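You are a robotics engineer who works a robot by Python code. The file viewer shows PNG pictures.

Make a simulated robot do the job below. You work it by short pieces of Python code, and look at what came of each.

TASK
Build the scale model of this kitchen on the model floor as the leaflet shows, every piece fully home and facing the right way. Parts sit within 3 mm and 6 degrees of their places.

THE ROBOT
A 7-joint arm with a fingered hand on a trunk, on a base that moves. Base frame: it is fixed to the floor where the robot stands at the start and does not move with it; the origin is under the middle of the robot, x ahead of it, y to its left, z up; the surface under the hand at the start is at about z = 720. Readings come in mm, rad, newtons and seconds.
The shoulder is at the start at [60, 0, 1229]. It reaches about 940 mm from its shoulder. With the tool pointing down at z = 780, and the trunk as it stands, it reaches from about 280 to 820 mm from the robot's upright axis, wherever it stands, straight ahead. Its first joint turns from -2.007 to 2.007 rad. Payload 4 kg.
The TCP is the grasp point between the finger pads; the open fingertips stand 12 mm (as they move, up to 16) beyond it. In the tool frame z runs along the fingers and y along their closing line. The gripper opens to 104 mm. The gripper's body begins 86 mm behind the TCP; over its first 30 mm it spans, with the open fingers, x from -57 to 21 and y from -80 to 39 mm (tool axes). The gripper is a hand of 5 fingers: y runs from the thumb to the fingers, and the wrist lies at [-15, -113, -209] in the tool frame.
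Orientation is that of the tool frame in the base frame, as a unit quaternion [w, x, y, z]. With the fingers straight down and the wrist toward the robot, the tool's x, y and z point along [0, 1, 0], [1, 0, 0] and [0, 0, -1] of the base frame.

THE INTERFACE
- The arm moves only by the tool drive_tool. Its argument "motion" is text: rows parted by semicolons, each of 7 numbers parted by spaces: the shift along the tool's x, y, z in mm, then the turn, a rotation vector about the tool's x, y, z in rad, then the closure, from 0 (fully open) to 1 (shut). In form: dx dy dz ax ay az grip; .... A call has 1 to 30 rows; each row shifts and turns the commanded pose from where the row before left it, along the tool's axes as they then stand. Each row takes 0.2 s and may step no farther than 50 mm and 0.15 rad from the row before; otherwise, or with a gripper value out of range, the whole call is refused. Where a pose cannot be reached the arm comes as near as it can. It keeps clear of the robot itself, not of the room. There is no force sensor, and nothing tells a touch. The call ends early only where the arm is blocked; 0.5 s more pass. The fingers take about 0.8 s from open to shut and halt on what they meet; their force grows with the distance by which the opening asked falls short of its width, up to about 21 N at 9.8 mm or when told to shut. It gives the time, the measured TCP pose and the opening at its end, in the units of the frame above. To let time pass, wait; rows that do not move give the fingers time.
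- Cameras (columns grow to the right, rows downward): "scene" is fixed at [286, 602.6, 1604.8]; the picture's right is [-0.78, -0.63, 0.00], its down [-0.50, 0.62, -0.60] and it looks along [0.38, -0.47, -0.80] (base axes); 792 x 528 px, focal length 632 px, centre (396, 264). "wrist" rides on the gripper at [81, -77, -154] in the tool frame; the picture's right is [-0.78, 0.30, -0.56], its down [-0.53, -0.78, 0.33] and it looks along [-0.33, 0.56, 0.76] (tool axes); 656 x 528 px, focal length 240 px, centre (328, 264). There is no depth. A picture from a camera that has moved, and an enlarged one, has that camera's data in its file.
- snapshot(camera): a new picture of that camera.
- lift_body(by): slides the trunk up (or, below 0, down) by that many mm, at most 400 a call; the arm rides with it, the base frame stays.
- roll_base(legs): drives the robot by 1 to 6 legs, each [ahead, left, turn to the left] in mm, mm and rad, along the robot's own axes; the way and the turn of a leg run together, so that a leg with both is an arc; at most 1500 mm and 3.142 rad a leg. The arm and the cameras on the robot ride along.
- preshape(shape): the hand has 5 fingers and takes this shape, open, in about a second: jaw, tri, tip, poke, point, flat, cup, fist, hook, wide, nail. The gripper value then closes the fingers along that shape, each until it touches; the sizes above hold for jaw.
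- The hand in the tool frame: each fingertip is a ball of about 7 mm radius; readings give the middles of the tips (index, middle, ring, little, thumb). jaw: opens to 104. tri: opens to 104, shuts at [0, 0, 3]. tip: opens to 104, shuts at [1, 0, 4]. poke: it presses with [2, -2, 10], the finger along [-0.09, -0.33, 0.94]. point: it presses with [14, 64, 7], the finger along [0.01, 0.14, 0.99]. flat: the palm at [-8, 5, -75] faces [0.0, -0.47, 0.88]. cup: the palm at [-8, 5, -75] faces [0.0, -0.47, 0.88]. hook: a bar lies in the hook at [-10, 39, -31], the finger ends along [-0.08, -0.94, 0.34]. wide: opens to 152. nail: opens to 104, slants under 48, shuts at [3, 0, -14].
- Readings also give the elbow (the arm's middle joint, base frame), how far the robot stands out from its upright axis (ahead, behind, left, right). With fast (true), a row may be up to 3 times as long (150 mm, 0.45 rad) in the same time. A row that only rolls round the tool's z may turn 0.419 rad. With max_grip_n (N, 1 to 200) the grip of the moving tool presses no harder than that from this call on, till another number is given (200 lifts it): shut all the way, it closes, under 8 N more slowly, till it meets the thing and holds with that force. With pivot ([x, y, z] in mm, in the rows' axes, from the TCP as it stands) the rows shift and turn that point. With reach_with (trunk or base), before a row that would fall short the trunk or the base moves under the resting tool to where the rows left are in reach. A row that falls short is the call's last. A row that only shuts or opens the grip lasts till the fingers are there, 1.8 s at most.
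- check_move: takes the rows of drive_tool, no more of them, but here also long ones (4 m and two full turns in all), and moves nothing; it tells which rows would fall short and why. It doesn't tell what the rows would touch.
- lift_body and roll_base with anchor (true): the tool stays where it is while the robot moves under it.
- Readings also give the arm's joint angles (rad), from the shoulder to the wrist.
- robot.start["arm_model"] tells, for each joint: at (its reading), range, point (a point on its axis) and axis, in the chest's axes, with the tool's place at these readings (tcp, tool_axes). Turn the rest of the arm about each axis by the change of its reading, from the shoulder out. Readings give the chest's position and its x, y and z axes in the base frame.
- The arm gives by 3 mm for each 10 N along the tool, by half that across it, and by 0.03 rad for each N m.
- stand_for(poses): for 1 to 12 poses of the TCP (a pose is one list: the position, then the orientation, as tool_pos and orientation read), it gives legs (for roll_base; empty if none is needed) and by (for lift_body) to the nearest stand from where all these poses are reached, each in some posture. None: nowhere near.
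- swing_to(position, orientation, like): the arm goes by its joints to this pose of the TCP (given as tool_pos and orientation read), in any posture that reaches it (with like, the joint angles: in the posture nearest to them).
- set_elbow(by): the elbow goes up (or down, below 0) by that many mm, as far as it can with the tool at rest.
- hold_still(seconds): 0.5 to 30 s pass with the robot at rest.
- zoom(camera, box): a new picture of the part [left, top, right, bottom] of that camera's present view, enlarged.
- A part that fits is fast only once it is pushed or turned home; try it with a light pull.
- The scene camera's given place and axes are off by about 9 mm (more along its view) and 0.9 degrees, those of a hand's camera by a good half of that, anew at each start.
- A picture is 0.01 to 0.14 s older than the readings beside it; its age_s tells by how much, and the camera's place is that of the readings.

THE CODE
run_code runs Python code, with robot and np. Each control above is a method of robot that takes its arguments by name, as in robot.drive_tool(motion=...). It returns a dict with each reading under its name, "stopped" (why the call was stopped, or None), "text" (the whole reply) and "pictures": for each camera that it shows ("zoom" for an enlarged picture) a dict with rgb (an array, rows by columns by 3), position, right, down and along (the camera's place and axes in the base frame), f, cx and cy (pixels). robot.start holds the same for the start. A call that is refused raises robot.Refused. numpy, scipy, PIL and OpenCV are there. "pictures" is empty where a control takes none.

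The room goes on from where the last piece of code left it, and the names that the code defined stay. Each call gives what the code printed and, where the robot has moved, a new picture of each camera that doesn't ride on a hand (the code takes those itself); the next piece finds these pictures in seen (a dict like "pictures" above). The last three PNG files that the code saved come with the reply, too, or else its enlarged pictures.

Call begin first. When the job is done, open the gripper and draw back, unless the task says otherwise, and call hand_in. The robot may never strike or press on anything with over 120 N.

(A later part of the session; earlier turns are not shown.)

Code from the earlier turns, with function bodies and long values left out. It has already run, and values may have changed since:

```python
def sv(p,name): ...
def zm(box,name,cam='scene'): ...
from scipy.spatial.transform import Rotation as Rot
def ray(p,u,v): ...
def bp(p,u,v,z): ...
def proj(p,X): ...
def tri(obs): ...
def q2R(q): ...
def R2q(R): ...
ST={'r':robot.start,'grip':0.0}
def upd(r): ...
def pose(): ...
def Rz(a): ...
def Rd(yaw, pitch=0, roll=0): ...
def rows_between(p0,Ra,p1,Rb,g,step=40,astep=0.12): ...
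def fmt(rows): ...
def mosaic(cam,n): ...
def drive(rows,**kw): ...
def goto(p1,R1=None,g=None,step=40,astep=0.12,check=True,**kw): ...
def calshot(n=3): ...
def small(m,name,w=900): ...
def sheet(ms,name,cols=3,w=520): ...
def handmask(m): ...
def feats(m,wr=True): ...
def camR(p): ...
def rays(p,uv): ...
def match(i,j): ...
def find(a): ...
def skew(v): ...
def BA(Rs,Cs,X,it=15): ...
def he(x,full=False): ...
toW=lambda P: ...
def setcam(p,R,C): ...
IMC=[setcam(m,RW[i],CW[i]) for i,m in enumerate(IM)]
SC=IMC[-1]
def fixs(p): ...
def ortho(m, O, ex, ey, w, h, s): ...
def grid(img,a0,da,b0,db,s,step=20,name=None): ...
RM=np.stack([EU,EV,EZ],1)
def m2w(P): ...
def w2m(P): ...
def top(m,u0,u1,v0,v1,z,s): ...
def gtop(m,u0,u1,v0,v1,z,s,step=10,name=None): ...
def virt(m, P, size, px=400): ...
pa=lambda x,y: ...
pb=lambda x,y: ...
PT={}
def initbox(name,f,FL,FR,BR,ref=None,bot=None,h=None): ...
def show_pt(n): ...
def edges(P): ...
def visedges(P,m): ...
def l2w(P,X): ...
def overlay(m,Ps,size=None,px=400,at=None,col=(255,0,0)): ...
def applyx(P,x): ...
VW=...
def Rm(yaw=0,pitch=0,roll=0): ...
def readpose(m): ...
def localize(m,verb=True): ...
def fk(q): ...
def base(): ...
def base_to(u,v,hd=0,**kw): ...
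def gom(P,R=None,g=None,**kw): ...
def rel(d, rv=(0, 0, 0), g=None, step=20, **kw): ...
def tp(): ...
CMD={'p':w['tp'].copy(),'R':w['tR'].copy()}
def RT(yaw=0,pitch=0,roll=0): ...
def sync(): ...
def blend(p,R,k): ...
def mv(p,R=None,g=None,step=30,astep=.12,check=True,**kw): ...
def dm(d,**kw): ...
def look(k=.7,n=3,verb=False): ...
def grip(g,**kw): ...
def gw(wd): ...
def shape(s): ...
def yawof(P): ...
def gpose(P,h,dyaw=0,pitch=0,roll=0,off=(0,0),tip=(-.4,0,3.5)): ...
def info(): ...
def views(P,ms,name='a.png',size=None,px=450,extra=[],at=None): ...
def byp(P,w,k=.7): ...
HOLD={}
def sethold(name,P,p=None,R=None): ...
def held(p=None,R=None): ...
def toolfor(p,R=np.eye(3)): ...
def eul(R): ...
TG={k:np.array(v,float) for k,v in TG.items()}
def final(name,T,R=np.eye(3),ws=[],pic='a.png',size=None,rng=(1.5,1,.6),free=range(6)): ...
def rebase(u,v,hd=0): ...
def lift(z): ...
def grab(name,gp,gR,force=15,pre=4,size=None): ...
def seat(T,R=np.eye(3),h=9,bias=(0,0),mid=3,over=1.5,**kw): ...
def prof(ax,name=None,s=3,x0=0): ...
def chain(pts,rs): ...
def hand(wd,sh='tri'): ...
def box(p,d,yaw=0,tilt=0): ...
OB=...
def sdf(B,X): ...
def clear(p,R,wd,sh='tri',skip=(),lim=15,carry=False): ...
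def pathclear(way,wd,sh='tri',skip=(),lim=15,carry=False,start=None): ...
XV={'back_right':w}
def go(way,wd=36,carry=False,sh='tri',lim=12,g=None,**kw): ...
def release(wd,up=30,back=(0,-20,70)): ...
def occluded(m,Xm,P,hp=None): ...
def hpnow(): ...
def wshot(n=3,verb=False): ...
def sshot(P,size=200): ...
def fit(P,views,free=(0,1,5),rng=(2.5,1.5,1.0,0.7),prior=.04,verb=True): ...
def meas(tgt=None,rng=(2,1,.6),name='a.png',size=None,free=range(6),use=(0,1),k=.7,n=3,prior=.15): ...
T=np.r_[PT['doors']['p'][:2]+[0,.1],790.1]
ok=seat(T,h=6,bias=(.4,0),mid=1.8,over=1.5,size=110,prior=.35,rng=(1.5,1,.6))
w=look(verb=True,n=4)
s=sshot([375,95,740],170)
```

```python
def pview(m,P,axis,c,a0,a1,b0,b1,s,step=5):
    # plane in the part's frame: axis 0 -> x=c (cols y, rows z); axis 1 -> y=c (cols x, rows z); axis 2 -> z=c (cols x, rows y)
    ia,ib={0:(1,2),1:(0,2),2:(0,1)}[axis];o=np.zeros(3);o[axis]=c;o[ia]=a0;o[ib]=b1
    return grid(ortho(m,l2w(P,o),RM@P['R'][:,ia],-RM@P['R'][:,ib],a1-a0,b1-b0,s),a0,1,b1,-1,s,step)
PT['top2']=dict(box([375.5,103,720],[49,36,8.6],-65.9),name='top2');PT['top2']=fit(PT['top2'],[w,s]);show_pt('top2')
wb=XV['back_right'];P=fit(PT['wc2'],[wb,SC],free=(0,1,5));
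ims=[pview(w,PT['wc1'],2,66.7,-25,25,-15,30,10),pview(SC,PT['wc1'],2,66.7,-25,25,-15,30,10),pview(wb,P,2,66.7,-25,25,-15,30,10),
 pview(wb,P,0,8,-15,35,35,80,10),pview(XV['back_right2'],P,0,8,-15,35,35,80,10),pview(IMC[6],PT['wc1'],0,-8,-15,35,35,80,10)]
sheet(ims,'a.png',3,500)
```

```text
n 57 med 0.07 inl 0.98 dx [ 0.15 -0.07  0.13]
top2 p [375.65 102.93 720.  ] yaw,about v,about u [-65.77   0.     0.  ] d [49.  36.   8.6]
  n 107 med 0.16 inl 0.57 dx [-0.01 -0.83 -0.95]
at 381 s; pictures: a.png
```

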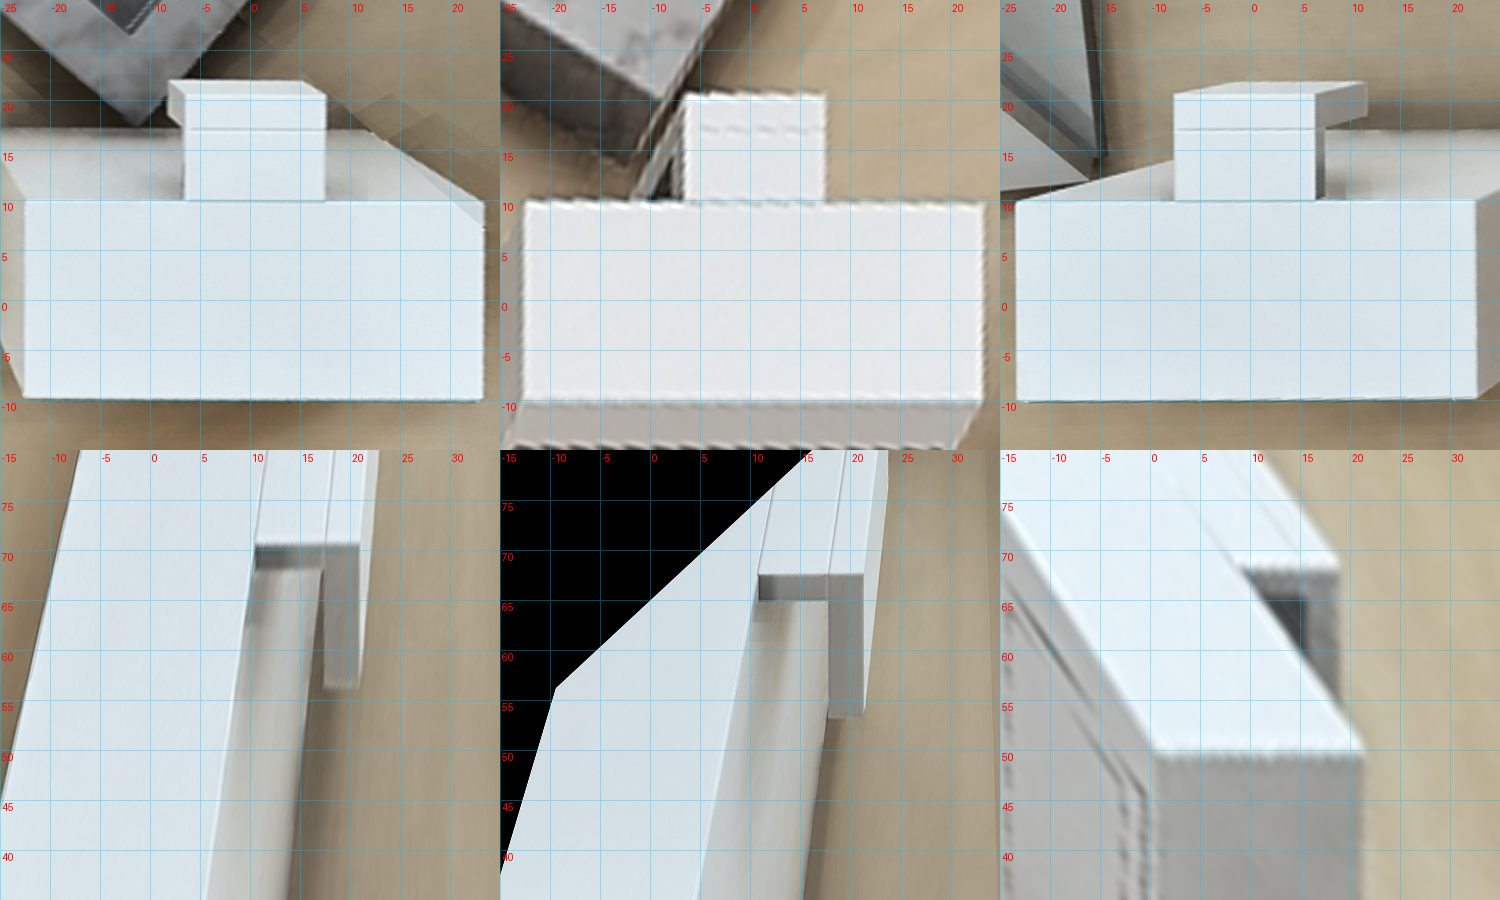

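```python
HK=[((0,13.55,64.2),(14,7.1,2.5)),((0,18.85,52.7),(14,3.5,14))]
for n in('wc1','wc2'): PT[n]['d']=np.array([46,20,66.7]);PT[n]['x']=HK
PT['wc1']=fit(PT['wc1'],[w,s]);PT['wc2']=fit(PT['wc2'],[IMC[i] for i in VW['wc2']]);show_pt('wc1');show_pt('wc2')
_mv=mv
def mv(*a,**k):
    r=_mv(*a,**k)
    if HOLD.get('name') and ST['grip']>.95 and r['gripper_width']<HOLD.get('minw',0): raise RuntimeError('SLIPPED width %s'%r['gripper_width'])
    return r
def grab(name,gp,gR,force=15,pre=4,size=None,minw=20,free=(0,1,2,5)):
    HOLD.clear();P=PT[name];mv(gp+[0,0,25],gR);mv(gp+[0,0,pre],gR,step=12)
    w=wshot();byp(P,w);print('  off',CMD['p']-gp)
    mv(gp,gR);grip(1,max_grip_n=force)
    w=wshot();Q=fit(P,[w],free=free);sethold(name,Q,w['tp'],w['tR']);HOLD['minw']=minw;print('  tips in part',(np.array([ST['r']['fingertips'][i] for i in(0,1,4)])-HOLD['p'])@HOLD['R'])
    s=sshot(gp,max(150,np.linalg.norm(P['d'])*1.3));views(Q,[s,w],'a.png',size or np.linalg.norm(P['d'])*1.6,500)
def release(wd,up=30,back=(0,-20,70),un=.6):
    dm([0,0,un]);grip(gw(wd));PT[HOLD['name']]=dict(ST['Q']);HOLD.clear();dm([0,0,up],step=8);dm(back)
shape('tip');TIP=(0,0,3.3)
gp,gR=gpose(PT['wc1'],59.5,off=(0,5.3),tip=TIP);print(clear(gp,gR,46,'tip',lim=25))
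go([(gp+[0,0,150],gR),(gp+[0,0,60],gR)],46,sh='tip',g=gw(46),lim=20);look()
grab('wc1',gp,gR,force=10)
dm([0,0,10],step=4);dm([0,0,15],step=8);Q=meas(name='b.png',prior=.05)
```

```text
n 162 med 0.09 inl 0.94 dx [ 0.33 -0.3  -0.38]
  n 375 med 0.18 inl 0.62 dx [ 0.44 -0.01  0.19]
wc1 p [369.42  61.08 720.  ] yaw,about v,about u [-25.65   0.     0.  ] d [46.  20.  66.7]
wc2 p [428.99 216.86 720.  ] yaw,about v,about u [-3.12  0.    0.  ] d [46.  20.  66.7]
[(7.2, 'wc1', 'index')]
  n 76 med 0.08 inl 0.92 dx [-0.29 -0.05 -0.26]
  off [-0.45 -0.42  3.15]
  width 27.3 [[2.0, 19.4, 4.1], [-9.8, -4.0, -54.3], [0.4, -21.0, 3.0]]
  n 66 med 0.08 inl 0.73 dx [-0.65 -0.13  1.86  2.52]
  tips in part [[ -1.09  25.15  55.46]
 [  9.24   1.59 114.07]
 [ -1.32 -15.28  56.8 ]]
  n 135 med 0.12 inl 0.74 dx [ 1.    0.48 -1.72 -0.16  0.74  0.3 ]
  part [369.07  60.94 745.45] rot [ -0.33   0.74 -22.82]
at 393 s; pictures: scene, a.png, b.png
```

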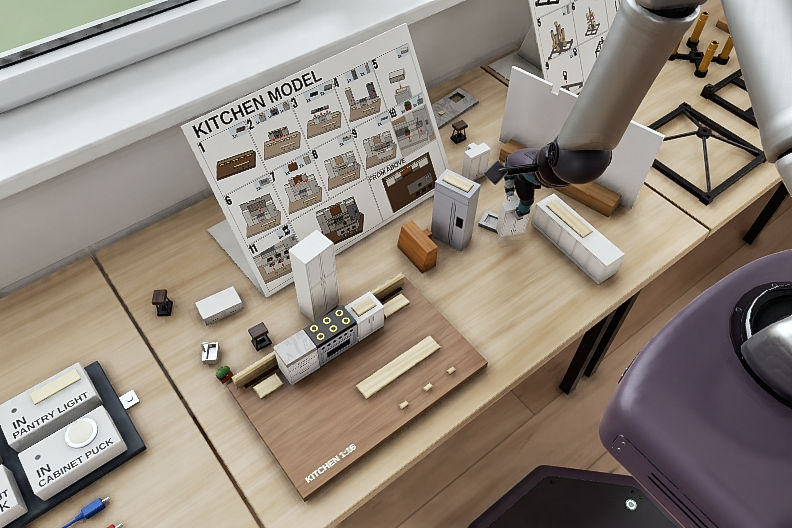

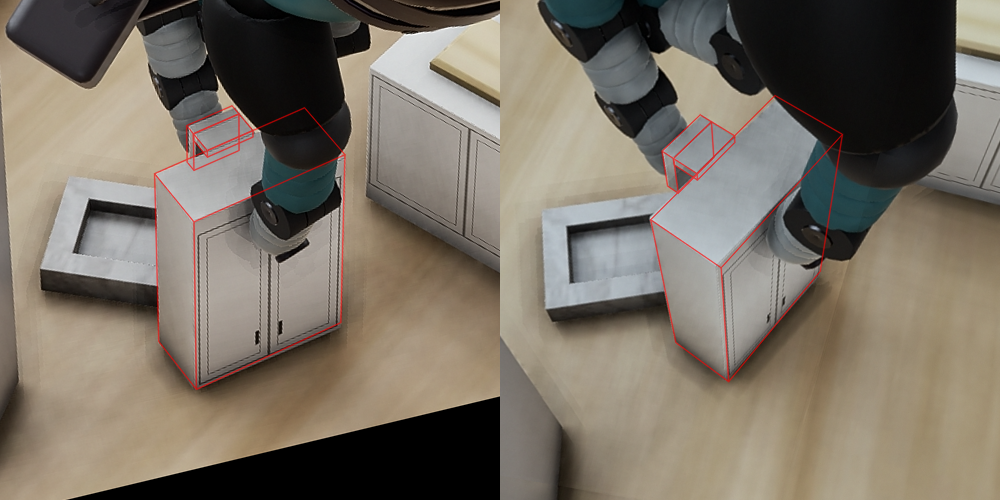

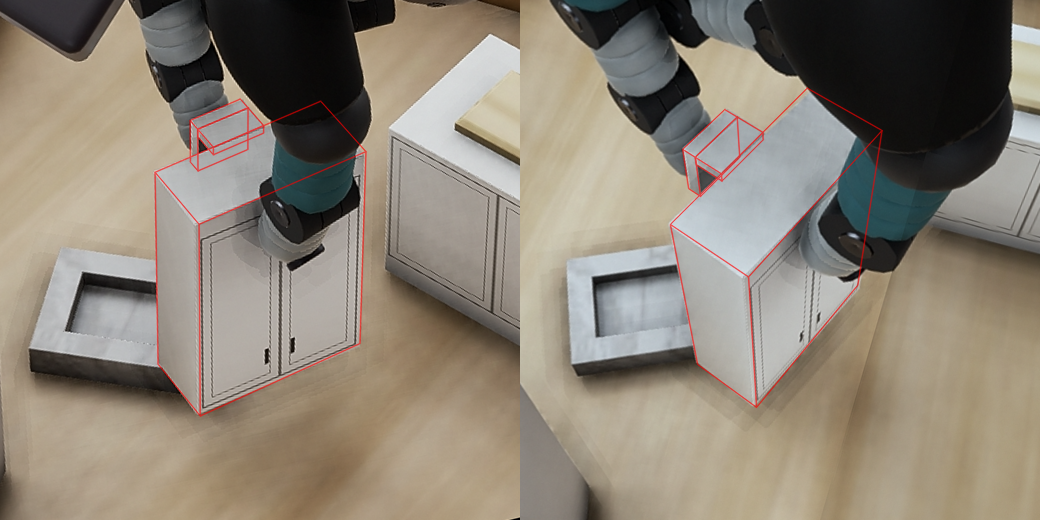

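```python
Tw=np.array([372,-78,720.]);go([toolfor(Tw+[0,0,25]),toolfor(Tw+[0,0,6])],30,carry=True,sh='tip',step=15)
Q=meas(Tw,name=None);mv(*toolfor(Tw+[0,0,-.8]),step=2);Q=meas(Tw,k=0,name=None)
release(46,up=25,back=(0,0,50));shape('tri')
w=look();P=dict(PT['wc1']);P['p'][2]=720;P['R']=Rz(np.radians(yawof(P)));PT['wc1']=fit(P,[w,sshot(Tw+[0,0,30],150)]);show_pt('wc1')
gp,gR=gpose(PT['top2'],7.3,dyaw=90);print(clear(gp,gR,63,lim=25))
go([([375,20,880],gR),(gp+[0,0,130],gR),(gp+[0,0,40],gR)],63,g=gw(63),lim=20);w=look(verb=True);info();s=sshot(gp,150)
PT['top2']=fit(PT['top2'],[s,w]);views(PT['top2'],[s,w],size=120)
```

```text
leg 1 [(6.0, 'table', 'HELD')]
  n 134 med 0.08 inl 0.90 dx [-0.74 -0.2   0.17 -0.33 -0.09 -3.07]
  part [372.12 -79.71 726.32] rot [-0.5  -0.18 -3.13] err [ 0.12 -1.71  6.32]
  n 140 med 0.08 inl 0.95 dx [ 0.18  0.09 -0.23 -0.21 -0.28 -0.39]
  part [371.38 -78.65 719.59] rot [-0.01 -0.   -0.35] err [-0.62 -0.65 -0.41]
  width 46.4 [[0.0, 29.9, 4.4], [-9.1, -4.5, -47.3], [-0.8, -30.6, 2.4]]
  n 164 med 0.08 inl 0.93 dx [-0.49 -0.33  0.15]
wc1 p [370.89 -78.99 720.  ] yaw,about v,about u [-0.2  0.   0. ] d [46.  20.  66.7]
[(-0.4, 'table', 'middle'), (6.5, 'top2', 'index')]
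  loc n 391 inl 235 corr [-0.06  0.42 -0.55  0.02 -0.01 -0.03]
tp [374.35 105.63 773.9 ] q [0.792, 1.34, 0.375, 1.527, -1.669, -0.227, 0.522] elbow [ 459.06 -146.61 1298.9 ] chest z 1215.5 w 64.7
  n 83 med 0.08 inl 0.92 dx [-0.06 -0.04  0.13]
at 407 s; pictures: scene, a.png
```

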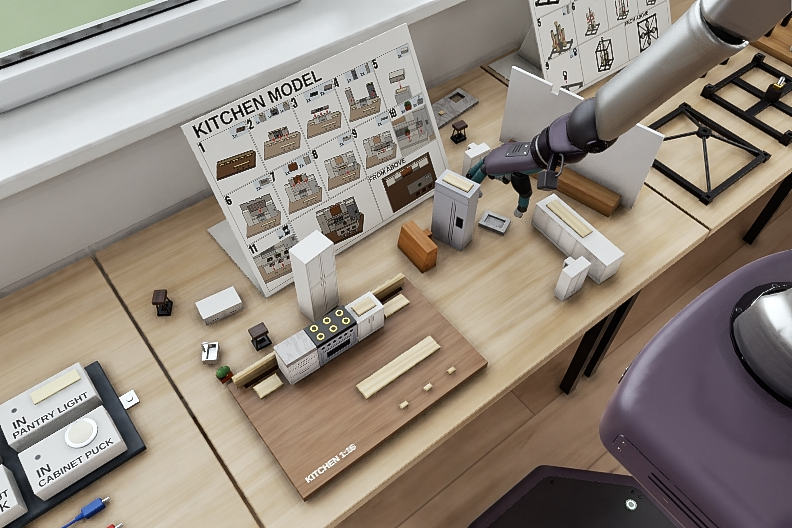

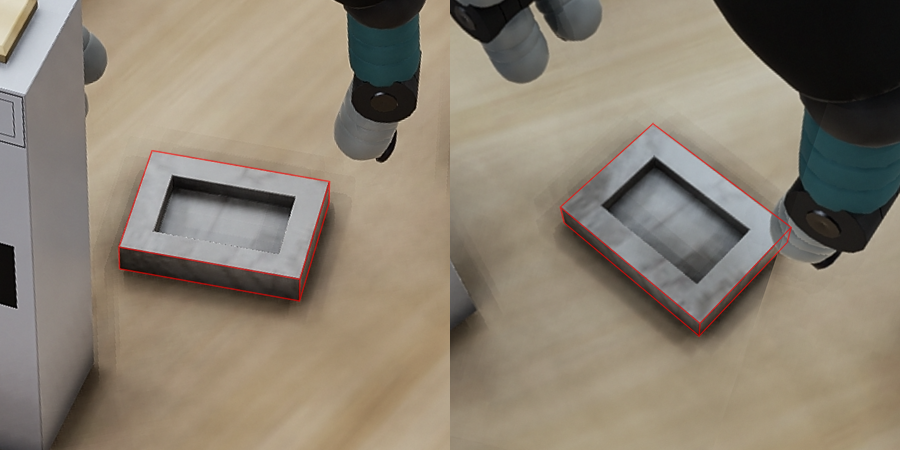

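```python
gp,gR=gpose(PT['top2'],7.2,dyaw=90,pitch=-1.3)
mv(gp+[0,0,20],gR,g=gw(57))
grab('top2',gp,gR,force=6,size=110,minw=38)
dm([0,0,3],step=1.5);drive([[0,0,0,0,0,0,1]]*3);dm([0,0,7],step=3);print(ST['r']['gripper_width']);Q=meas(name='b.png',size=110,prior=.08)
print('tips in part',(np.array([ST['r']['fingertips'][i] for i in(0,1,4)])-HOLD['p'])@HOLD['R'])
```

```text
n 45 med 0.05 inl 0.87 dx [ 0.21  0.47 -0.72]
  off [ 1.28 -0.44  4.53]
  width 43.6 [[9.3, 23.7, 3.7], [-9.0, 23.0, 4.1], [-0.6, -37.2, 2.3]]
  n 28 med 0.04 inl 0.79 dx [ 0.03 -1.12 -0.36 -1.2 ]
  tips in part [[-24.78  -9.01   9.75]
 [-24.37   9.3    9.34]
 [ 35.97   1.85  10.1 ]]
42.0
  n 59 med 0.05 inl 1.00 dx [-0.28 -1.29  0.55 -1.19  1.74 -0.58]
  part [375.32 100.18 726.07] rot [ -1.78   1.32 -67.26] 
tips in part [[-25.72  -8.69   9.07]
 [-26.09   9.19   9.91]
 [ 33.59   2.98   8.83]]
at 415 s; pictures: scene, a.png, b.png
```

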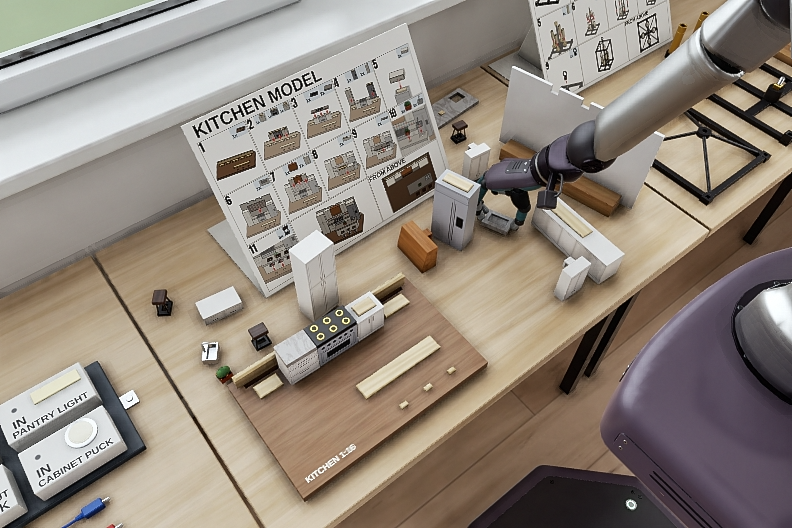

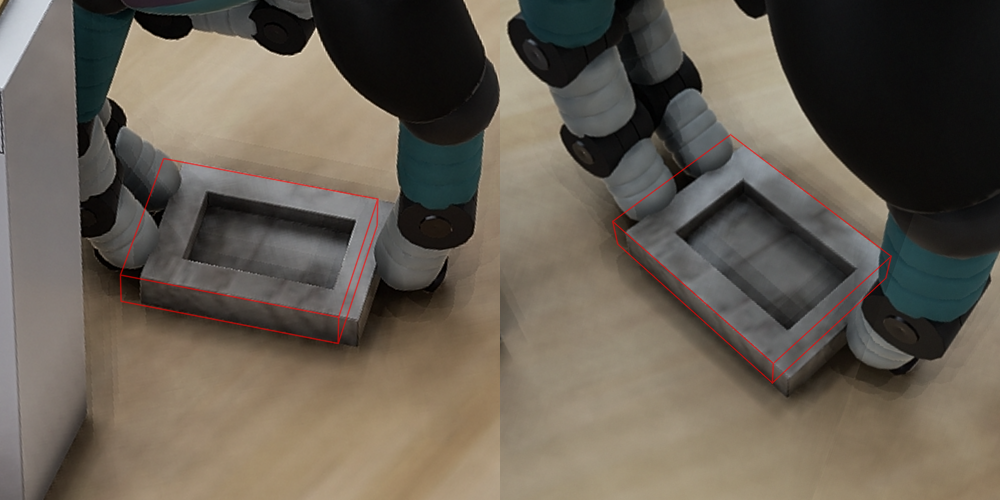

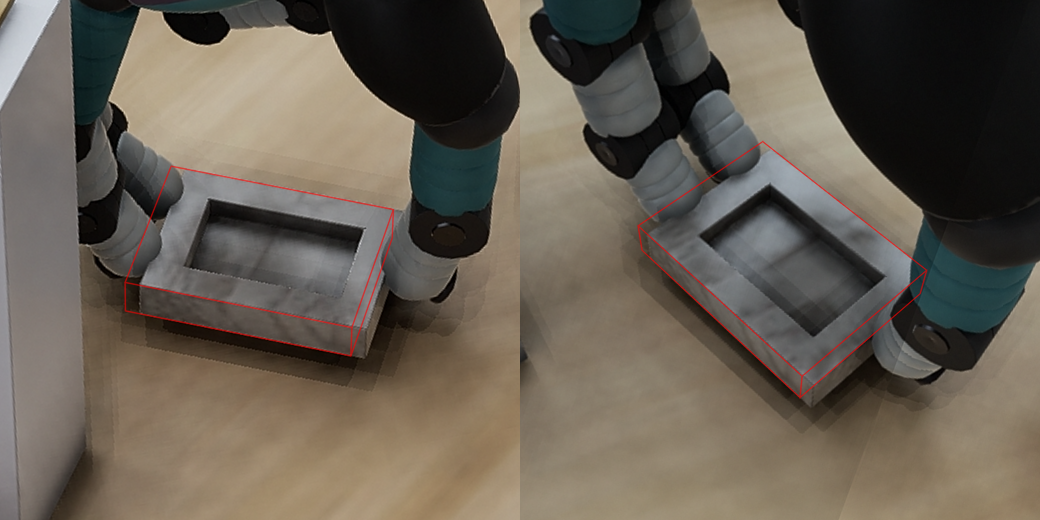

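```python
Q=meas(name=None,size=110,prior=.03,rng=(4.5,2,1,.6))
Ts=np.array([40,-27.7,745.]);RS=Rz(np.pi)
def Rzd(a): return Rz(np.radians(a))
way=[toolfor([370,40,730],Rzd(-70)),toolfor([290,10,735],Rzd(-100)),toolfor([215,-20,755],Rzd(-150)),toolfor(Ts+[60,0,10],RS),toolfor(Ts+[0,0,6],RS)]
go(way,48,carry=True,step=12,astep=.06,lim=15);info();Q=meas(Ts,size=110,prior=.05,rng=(3,2,1,.6))
```

```text
n 69 med 0.06 inl 0.97 dx [ 1.14 -2.89  0.09 -0.11 -0.13 -0.07]
  part [376.46  97.24 726.21] rot [ -1.81   1.13 -67.34] 
  leg 0 [(5.7, 'table', 'HELD')]
  leg 1 [(10.0, 'table', 'HELD')]
  leg 4 [(13.0, 'floor', 'HELD')]
tp [ 44.63 -29.09 764.6 ] q [-0.11, 1.56, 0.798, 1.515, 1.656, -1.47, -0.026] elbow [ 179.73  -37.96 1217.1 ] chest z 1212.6 w 41.2
  n 50 med 0.08 inl 1.00 dx [ 0.24  0.23 -0.28 -1.95  0.2   0.33]
  part [ 39.66 -26.42 751.99] rot [  -0.62   -2.6  -179.66] err [-0.34  1.28  6.99]
at 427 s; pictures: scene, a.png
```

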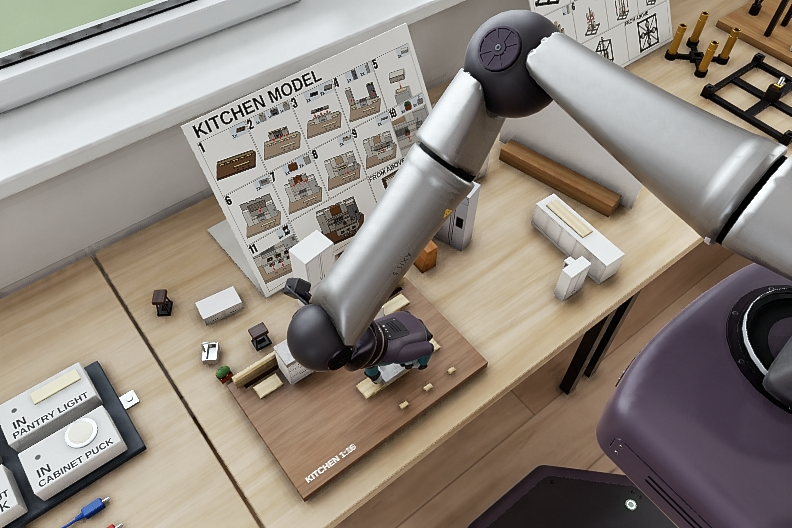

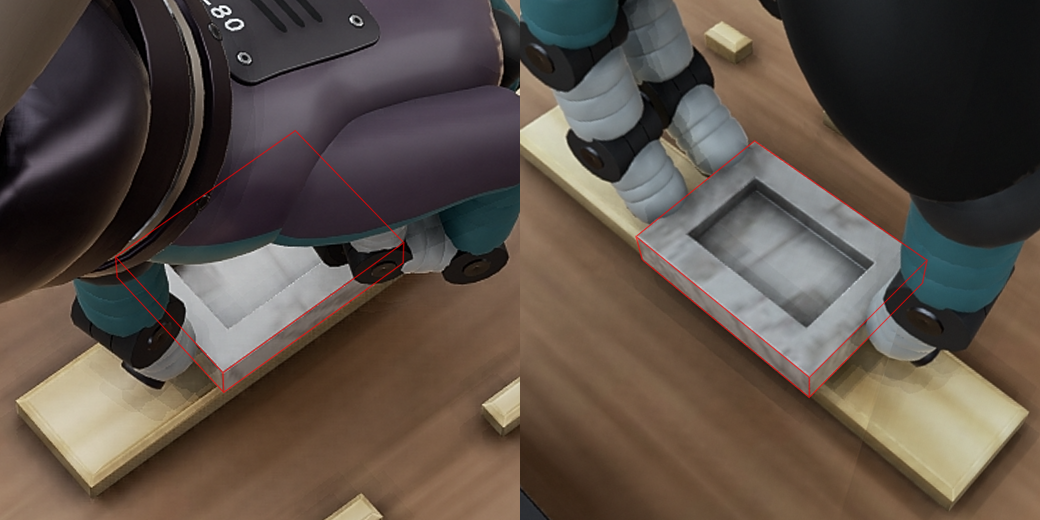

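```python
mv(*toolfor(Ts+[0,0,1.5],RS),step=2);dm([0,0,-1.8],step=1);Q=meas(Ts,name=None,k=0)
release(60,up=20,back=(0,0,70),un=0)
mv([40,-40,870],RT(0,0,0));shape('tip');w=look();s=sshot(Ts,150)
P=dict(PT['top2']);P['p'][2]=745;P['R']=Rzd(yawof(P)-180);P=fit(P,[w,s],free=(0,1,2,5));PT['top2']=P;show_pt('top2')
OB['istud']=box([52.7,-27.7,738],[140,26,7])
gp,gR=gpose(P,4.3,roll=-45,tip=TIP);print(clear(gp,gR,48,'tip',lim=25))
go([(gp+[0,0,70],gR),(gp+[0,0,25],gR)],48,sh='tip',g=gw(48),lim=20);info();w=look(verb=True);s=sshot(Ts,200);views(P,[s,w],size=170,px=600)
```

```text
n 48 med 0.05 inl 0.92 dx [-0.49  0.21  0.82 -0.26  0.06 -0.17]
  part [ 39.11 -28.12 745.86] rot [  0.06   1.12 179.66] err [-0.89 -0.42  0.86]
  width 65.6 [[9.7, 37.1, 4.2], [-9.3, 36.8, 3.6], [0.7, -44.7, 3.1]]
  n 77 med 0.08 inl 1.00 dx [ 1.28  0.5  -0.23 -0.11]
top2 p [ 40.39 -27.62 744.77] yaw,about v,about u [-0.44  0.    0.  ] d [49.  36.   8.6]
[(3.4, 'floor', 'index'), (5.5, 'top2', 'index'), (11.0, 'istud', 'index'), (21.4, 'table', 'index'), (22.4, 'range', 'index')]
  leg 1 [(16.8, 'top2', 'index')]
tp [ 37.14 -28.34 776.9 ] q [-0.476, 1.497, 0.506, 1.599, 1.333, -1.447, -1.23] elbow [  57.55  -75.96 1238.4 ] chest z 1215.3 w 47.0
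  loc n 208 inl 89 corr [-0.45 -0.24 -0.37 -0.04 -0.02  0.07]
at 440 s; pictures: scene, a.png
```

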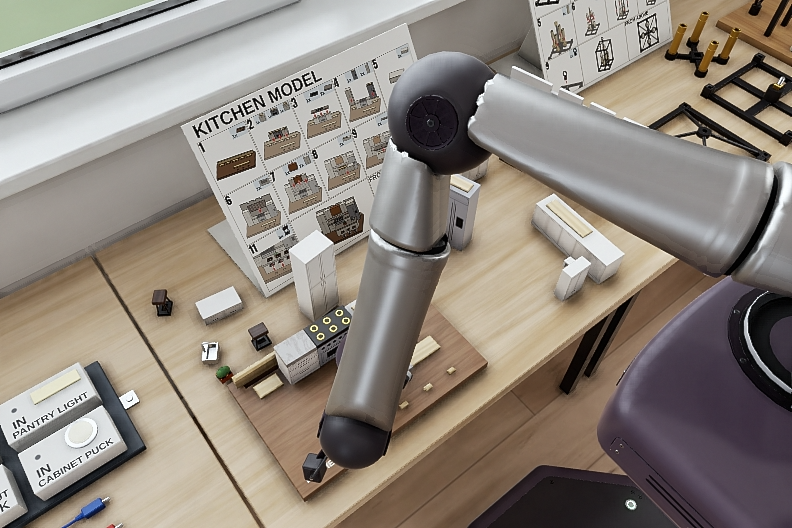

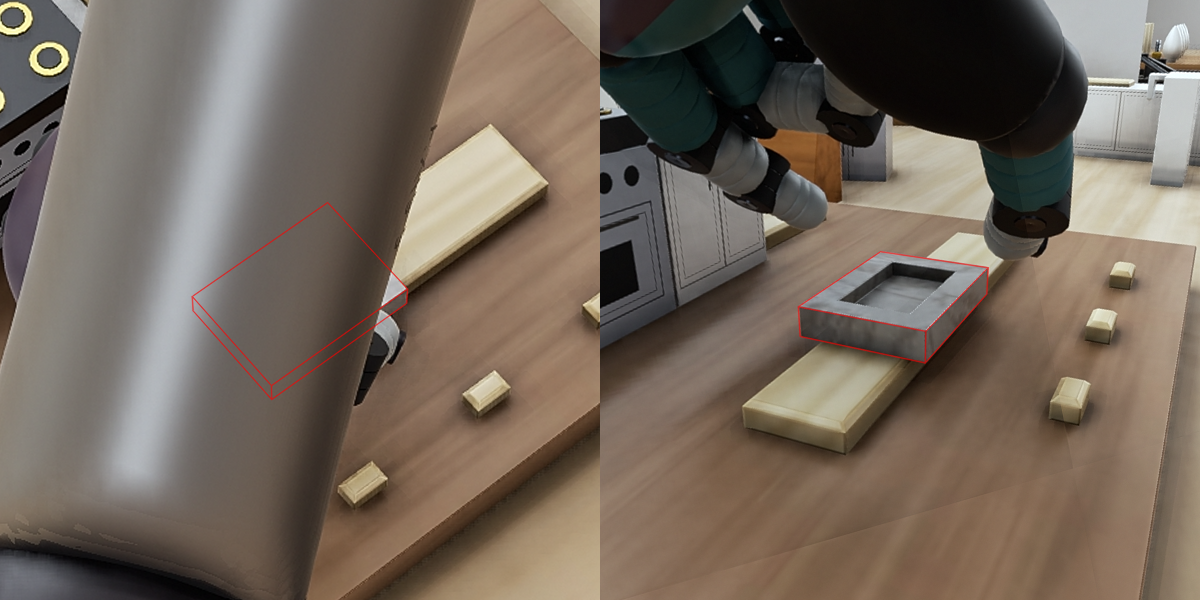

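```python
TIP=(.8,0,3.4)
def tips(): t=(np.array([ST['r']['fingertips'][i] for i in((0,4) if ST['r']['shape']=='tip' else (0,1,4))])-HOLD['p'])@HOLD['R'];print('  tips in part',t.round(1).tolist())
gp,gR=gpose(P,4.2,roll=-45,tip=TIP)
grab('top2',gp,gR,force=10,size=110,minw=24,pre=2)
dm([0,0,10],step=3);Q=meas(name='b.png',size=110,prior=.05,use=(1,));tips()
```

```text
n 45 med 0.04 inl 0.98 dx [-0.32 -0.41  0.4 ]
  off [ 0.4  -0.39  1.41]
  width 31.8 [[1.2, 22.0, 4.0], [-9.2, -4.2, -54.8], [0.1, -23.8, 2.3]]
  n 35 med 0.06 inl 0.97 dx [ 0.85  0.33  0.02 -0.24]
  tips in part [[ -1.37  21.46   3.21]
 [-35.44  -4.97  52.13]
 [ -1.54 -24.35   5.16]]
  n 35 med 0.04 inl 1.00 dx [-1.01 -0.4   0.15 -0.7  -0.37  0.1 ]
  part [ 40.31 -27.6  755.07] rot [-0.7  -0.35 -0.59] 
  tips in part [[-0.3, 21.9, 3.3], [-0.6, -23.9, 4.7]]
at 446 s; pictures: scene, a.png, b.png
```

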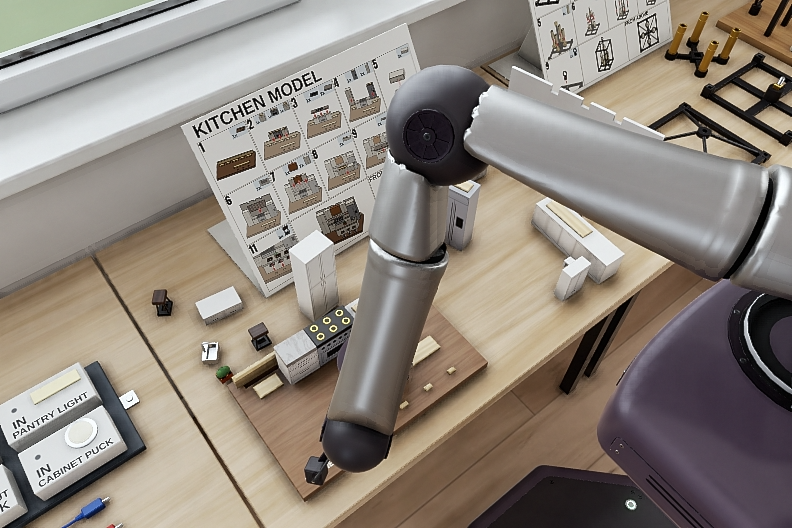

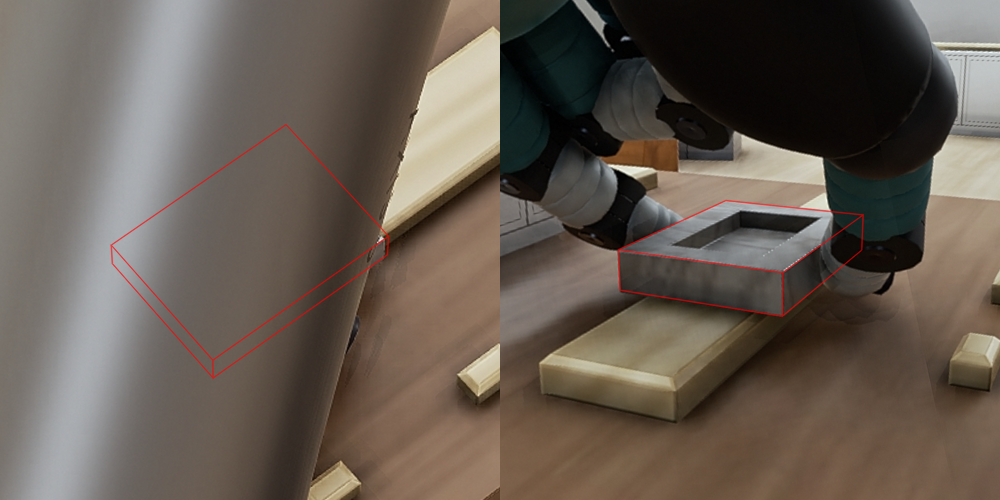

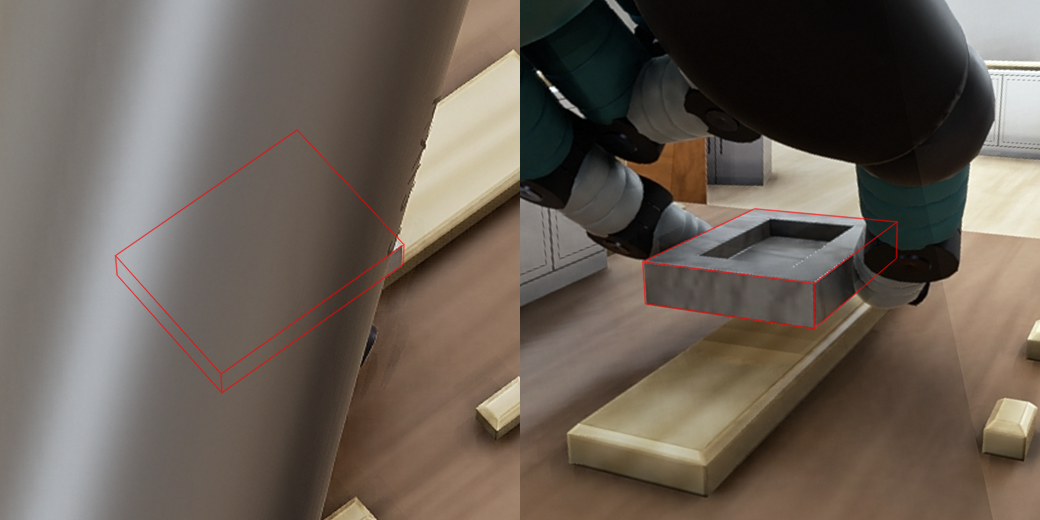

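```python
def Ry(a): return Rot.from_rotvec([0,np.radians(a),0]).as_matrix()
Cs_=np.array([-60,-35,738+24.5]);Rst=Ry(90);Tst=Cs_-Rst@[0,0,4.3]
way=[toolfor([20,-30,775]),toolfor([-20,-35,775],Ry(45)),toolfor(Tst+[0,0,14],Rst),toolfor(Tst+[0,0,5],Rst)]
go(way,36,carry=True,sh='tip',step=15,astep=.08,lim=15);info();Q=meas(Tst,size=110,prior=.05,rng=(3,2,1,.6));tips();print(eul(Q['R']@Rst.T))
```

```text
leg 0 [(9.8, 'istud', 'HELD'), (13.9, 'floor', 'index')]
  leg 1 [(12.7, 'istud', 'HELD')]
  leg 2 [(9.7, 'istud', 'HELD'), (13.8, 'floor', 'HELD')]
  leg 3 [(5.0, 'floor', 'HELD')]
tp [-59.17 -35.16 771.4 ] q [0.325, 1.752, 0.593, 1.902, -0.436, -0.932, 0.065] elbow [ 329.47  -61.28 1156.6 ] chest z 1217.9 w 31.6
  n 69 med 0.07 inl 0.96 dx [ 0.02 -0.27  0.5  -0.85  0.58 -0.45]
  part [-65.08 -35.67 768.95] rot [-0.12 90.55 -0.89] err [-0.78 -0.67  6.45]
  tips in part [[-0.1, 22.1, 3.1], [0.1, -23.8, 3.7]]
[-0.64  0.55 -0.49]
at 452 s; pictures: scene, a.png
```

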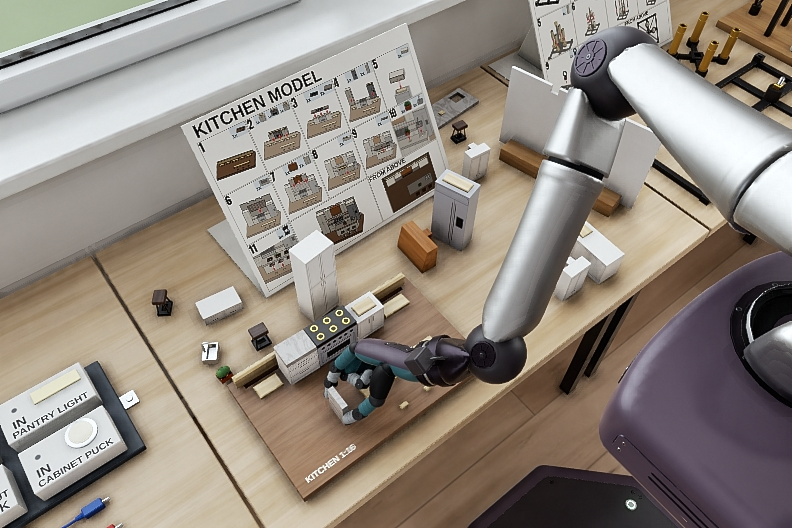

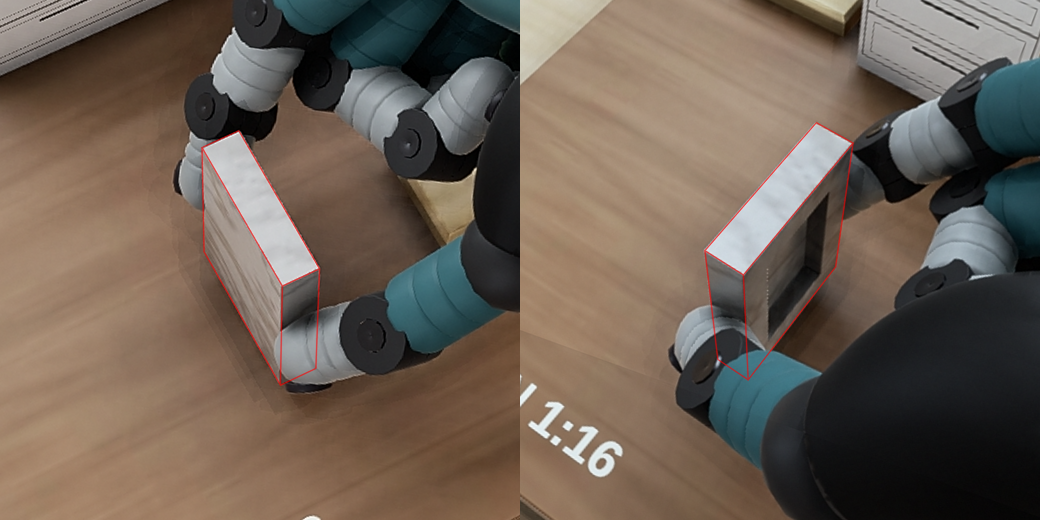

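```python
mv(*toolfor(Tst+[0,0,1.5],Rst),step=2);Q=meas(Tst,name=None);mv(*toolfor(np.r_[Q['p'][:2],Tst[2]-.4],Rst),step=1);Q=meas(Tst,name=None,k=0)
drive([[0,0,0,0,0,0,g] for g in(gw(30),gw(33),gw(36),gw(39),gw(42),gw(46),gw(52))]);PT['top2']=dict(Q);HOLD.clear()
dm([15,0,20],step=8);dm([10,0,40]);w=look();s=sshot(Cs_,150)
P=fit(PT['top2'],[s,w],free=range(6));print(P['p']-Tst,eul(P['R']@Rst.T));PT['top2']=P;views(P,[s,w],size=110)
```

```text
n 70 med 0.07 inl 0.99 dx [-0.01  0.05 -0.12 -0.03 -0.09  0.05]
  part [-64.29 -35.1  764.02] rot [-0.28 90.15 -0.36] err [ 0.01 -0.1   1.52]
  n 71 med 0.06 inl 0.93 dx [ 0.01 -0.08  0.26 -0.28  0.07  0.06]
  part [-63.76 -34.83 762.15] rot [-0.38 89.9  -0.17] err [ 0.54  0.17 -0.35]
  n 74 med 0.08 inl 0.89 dx [ 0.12  0.07  0.16  0.27  0.03 -0.81]
[ 0.66  0.29 -0.19] [-0.09 -0.06 -0.68]
at 459 s; pictures: scene, a.png
```

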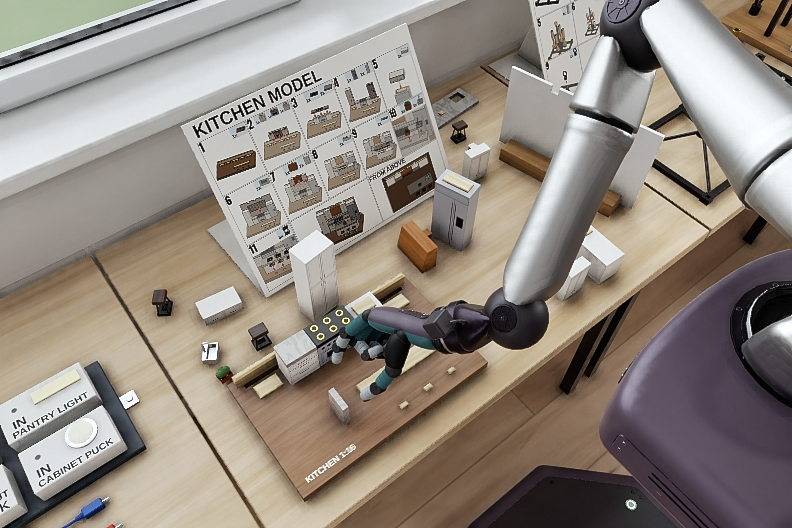

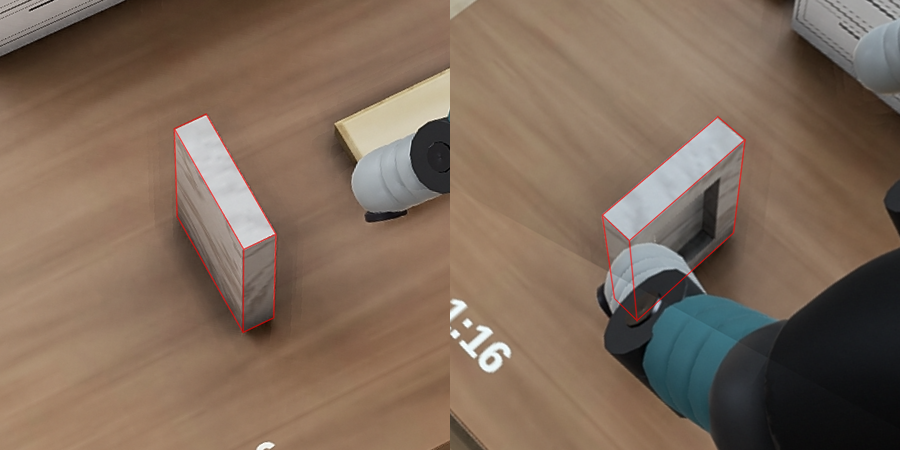

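```python
P2=dict(P);P2['p']=P['p']+P['R']@[0,0,8.6];P2['R']=P['R']@Ry(-180);PT['top2']=P2
cen=P2['p']+P2['R']@[0,0,4.3];gR=RT(-.7,0,-52);gp=cen-gR@np.array(TIP);print(clear(gp,gR,50,'tip',lim=25))
go([([-50,-35,840],RT(0,0,0)),(gp+[-15,0,65],gR),(gp+[0,0,25],gR)],50,sh='tip',g=gw(50),lim=20,step=20);info();look(verb=True)
grab('top2',gp,gR,force=10,size=110,minw=24,pre=2)
dm([0,0,10],step=3);Q=meas(name='b.png',size=110,prior=.05,use=(1,));tips()
```

```text
[(6.5, 'top2', 'index'), (17.4, 'floor', 'index')]
  leg 2 [(6.5, 'top2', 'index')]
tp [-61.24 -35.97 788.7 ] q [-0.745, 1.576, 0.503, 1.222, 1.566, -1.555, -1.482] elbow [ -17.77 -128.11 1219.8 ] chest z 1222.3 w 50.2
  loc n 170 inl 90 corr [ 0.26 -0.18  0.71  0.01  0.07  0.05]
  n 41 med 0.05 inl 0.88 dx [0.78 0.66 0.04]
  off [-1.28 -0.77  1.9 ]
  width 30.6 [[0.8, 21.3, 4.1], [-7.9, -3.0, -53.0], [0.3, -25.7, 3.0]]
  n 30 med 0.10 inl 0.87 dx [0.77 0.81 0.08 0.51]
  tips in part [[  0.25  21.42   3.93]
 [ 42.37  -2.56  43.65]
 [  1.16 -25.57   5.03]]
  n 30 med 0.06 inl 0.90 dx [-0.86 -0.33  0.07 -0.15 -1.86 -0.75]
  part [-54.46 -35.05 771.53] rot [ -0.86 -91.88  -0.48] 
  tips in part [[0.2, 21.8, 3.4], [1.0, -25.2, 3.8]]
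at 470 s; pictures: scene, a.png, b.png
```

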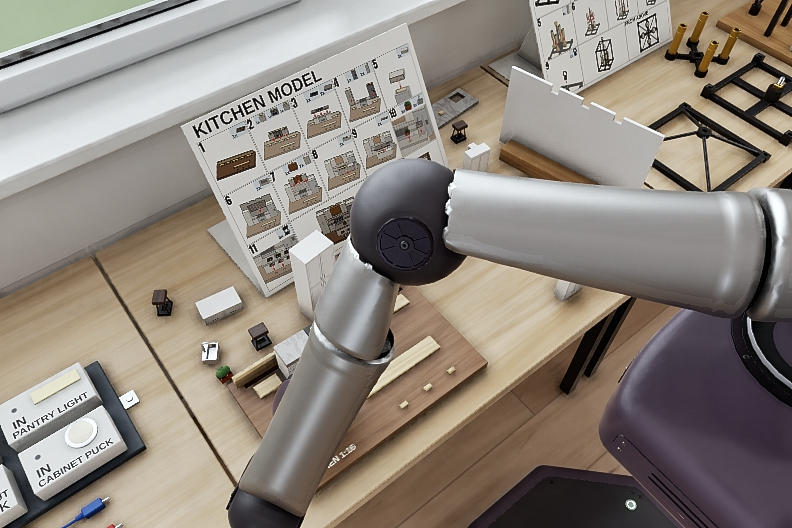

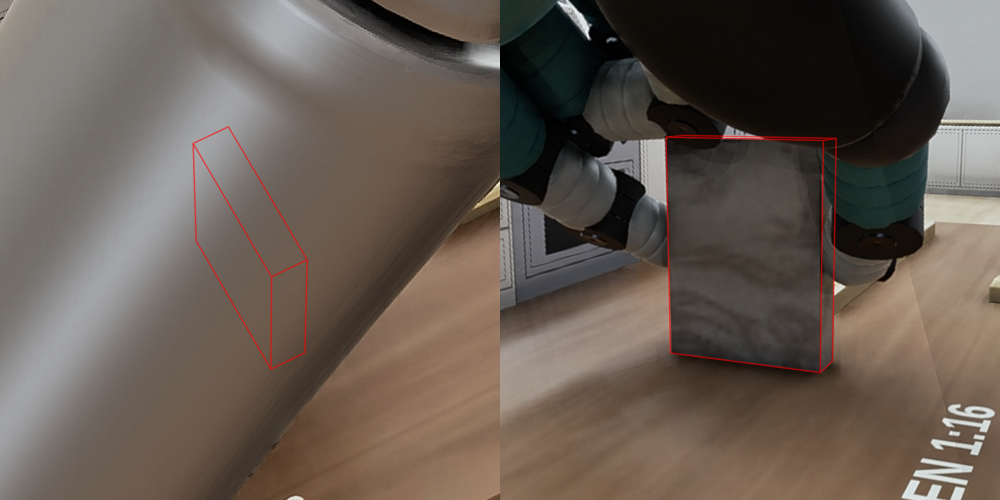

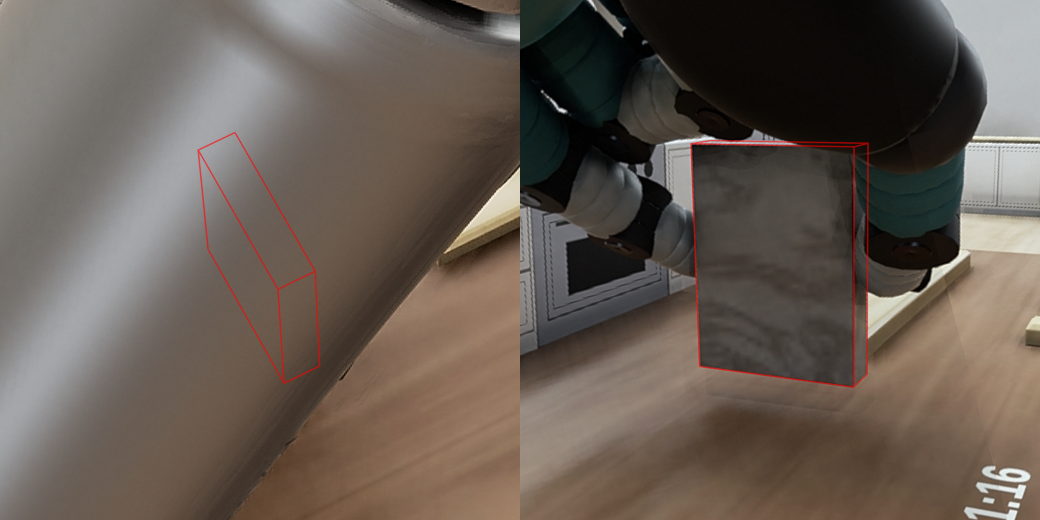

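```python
T=np.r_[PT['doors']['p'][:2]+[0,.1],790.1];TG['top2']=T
way=[toolfor([-45,-35,785],Ry(-45)),toolfor([-10,-35,790]),toolfor(T+[5,-70,25]),toolfor(T+[4,0,22]),toolfor(T+[3,0,11])]
go(way,36,carry=True,sh='tip',step=15,astep=.08,lim=12);info();Q=meas(T,size=110,prior=.05,rng=(3,2,1,.6));tips()
```

```text
leg 0 [(8.8, 'floor', 'HELD')]
  leg 4 [(5.1, 'cook', 'HELD'), (8.9, 'doors', 'HELD')]
tp [ 61.09  64.54 806.2 ] q [0.497, 1.463, 0.518, 1.836, -0.627, -0.595, 0.311] elbow [ 381.49  -79.72 1259.6 ] chest z 1220.4 w 30.0
  n 65 med 0.03 inl 0.97 dx [ 0.34  0.02  0.31 -1.89 -0.12 -1.14]
  part [ 59.1   62.7  801.32] rot [-1.81 -0.15 -1.15] err [ 3.49 -0.3  11.22]
  tips in part [[-0.7, 21.8, 3.0], [-0.4, -23.8, 2.7]]
at 479 s; pictures: scene, a.png
```

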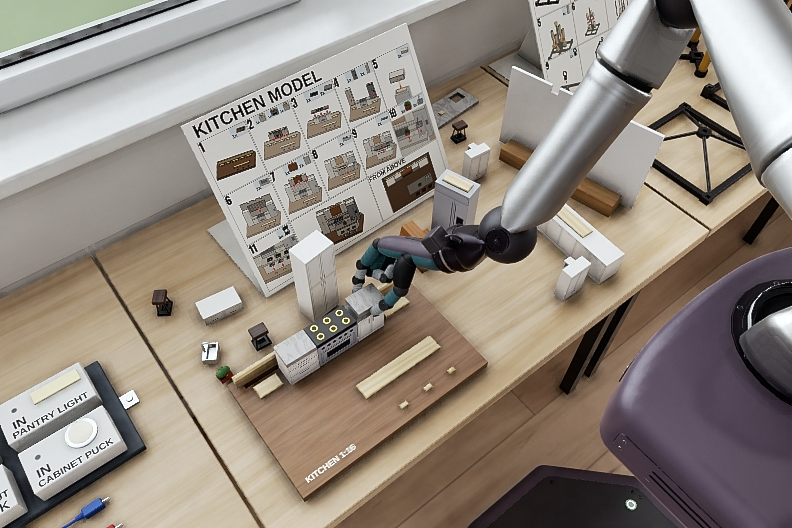

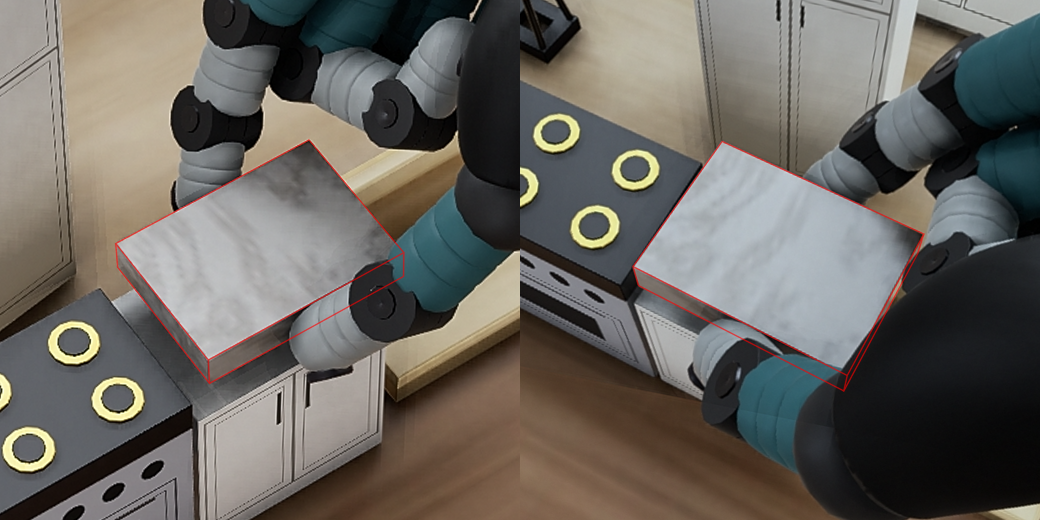

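```python
ok=seat(T,h=6,bias=(.3,0),mid=1.8,over=1.0,size=110,prior=.1,rng=(1.5,1,.6));print(ok)
```

```text
n 68 med 0.04 inl 0.97 dx [-0.02  0.   -0.02 -0.07 -0.19  0.09]
  part [ 56.05  62.15 796.51] rot [-0.53 -0.2   0.42] err [ 0.44 -0.85  6.41]
  n 65 med 0.04 inl 0.95 dx [ 0.36  0.07 -0.28  0.65 -0.31  1.03]
  part [ 55.9   63.18 795.42] rot [ 0.76 -0.42  1.  ] err [0.28 0.18 5.32]
  n 65 med 0.04 inl 0.94 dx [ 0.02 -0.02 -0.01  0.13 -0.03  0.01]
  part [ 56.33  62.86 795.98] rot [ 0.07  0.13 -0.02] err [ 0.72 -0.14  5.88]
  n 60 med 0.05 inl 0.92 dx [-0.    0.01  0.05 -0.01  2.04  0.04]
  part [ 56.09  62.73 792.29] rot [0.01 2.19 0.03] err [ 0.48 -0.27  2.19]
  n 63 med 0.04 inl 1.00 dx [-0.43 -0.53  1.16 -0.26 -1.99  0.35]
  part [ 55.76  62.69 790.15] rot [-0.25  0.2   0.36] err [ 0.15 -0.31  0.05]
  give [ 0.44  0.23 -0.17]
True
at 484 s; pictures: scene, a.png
```

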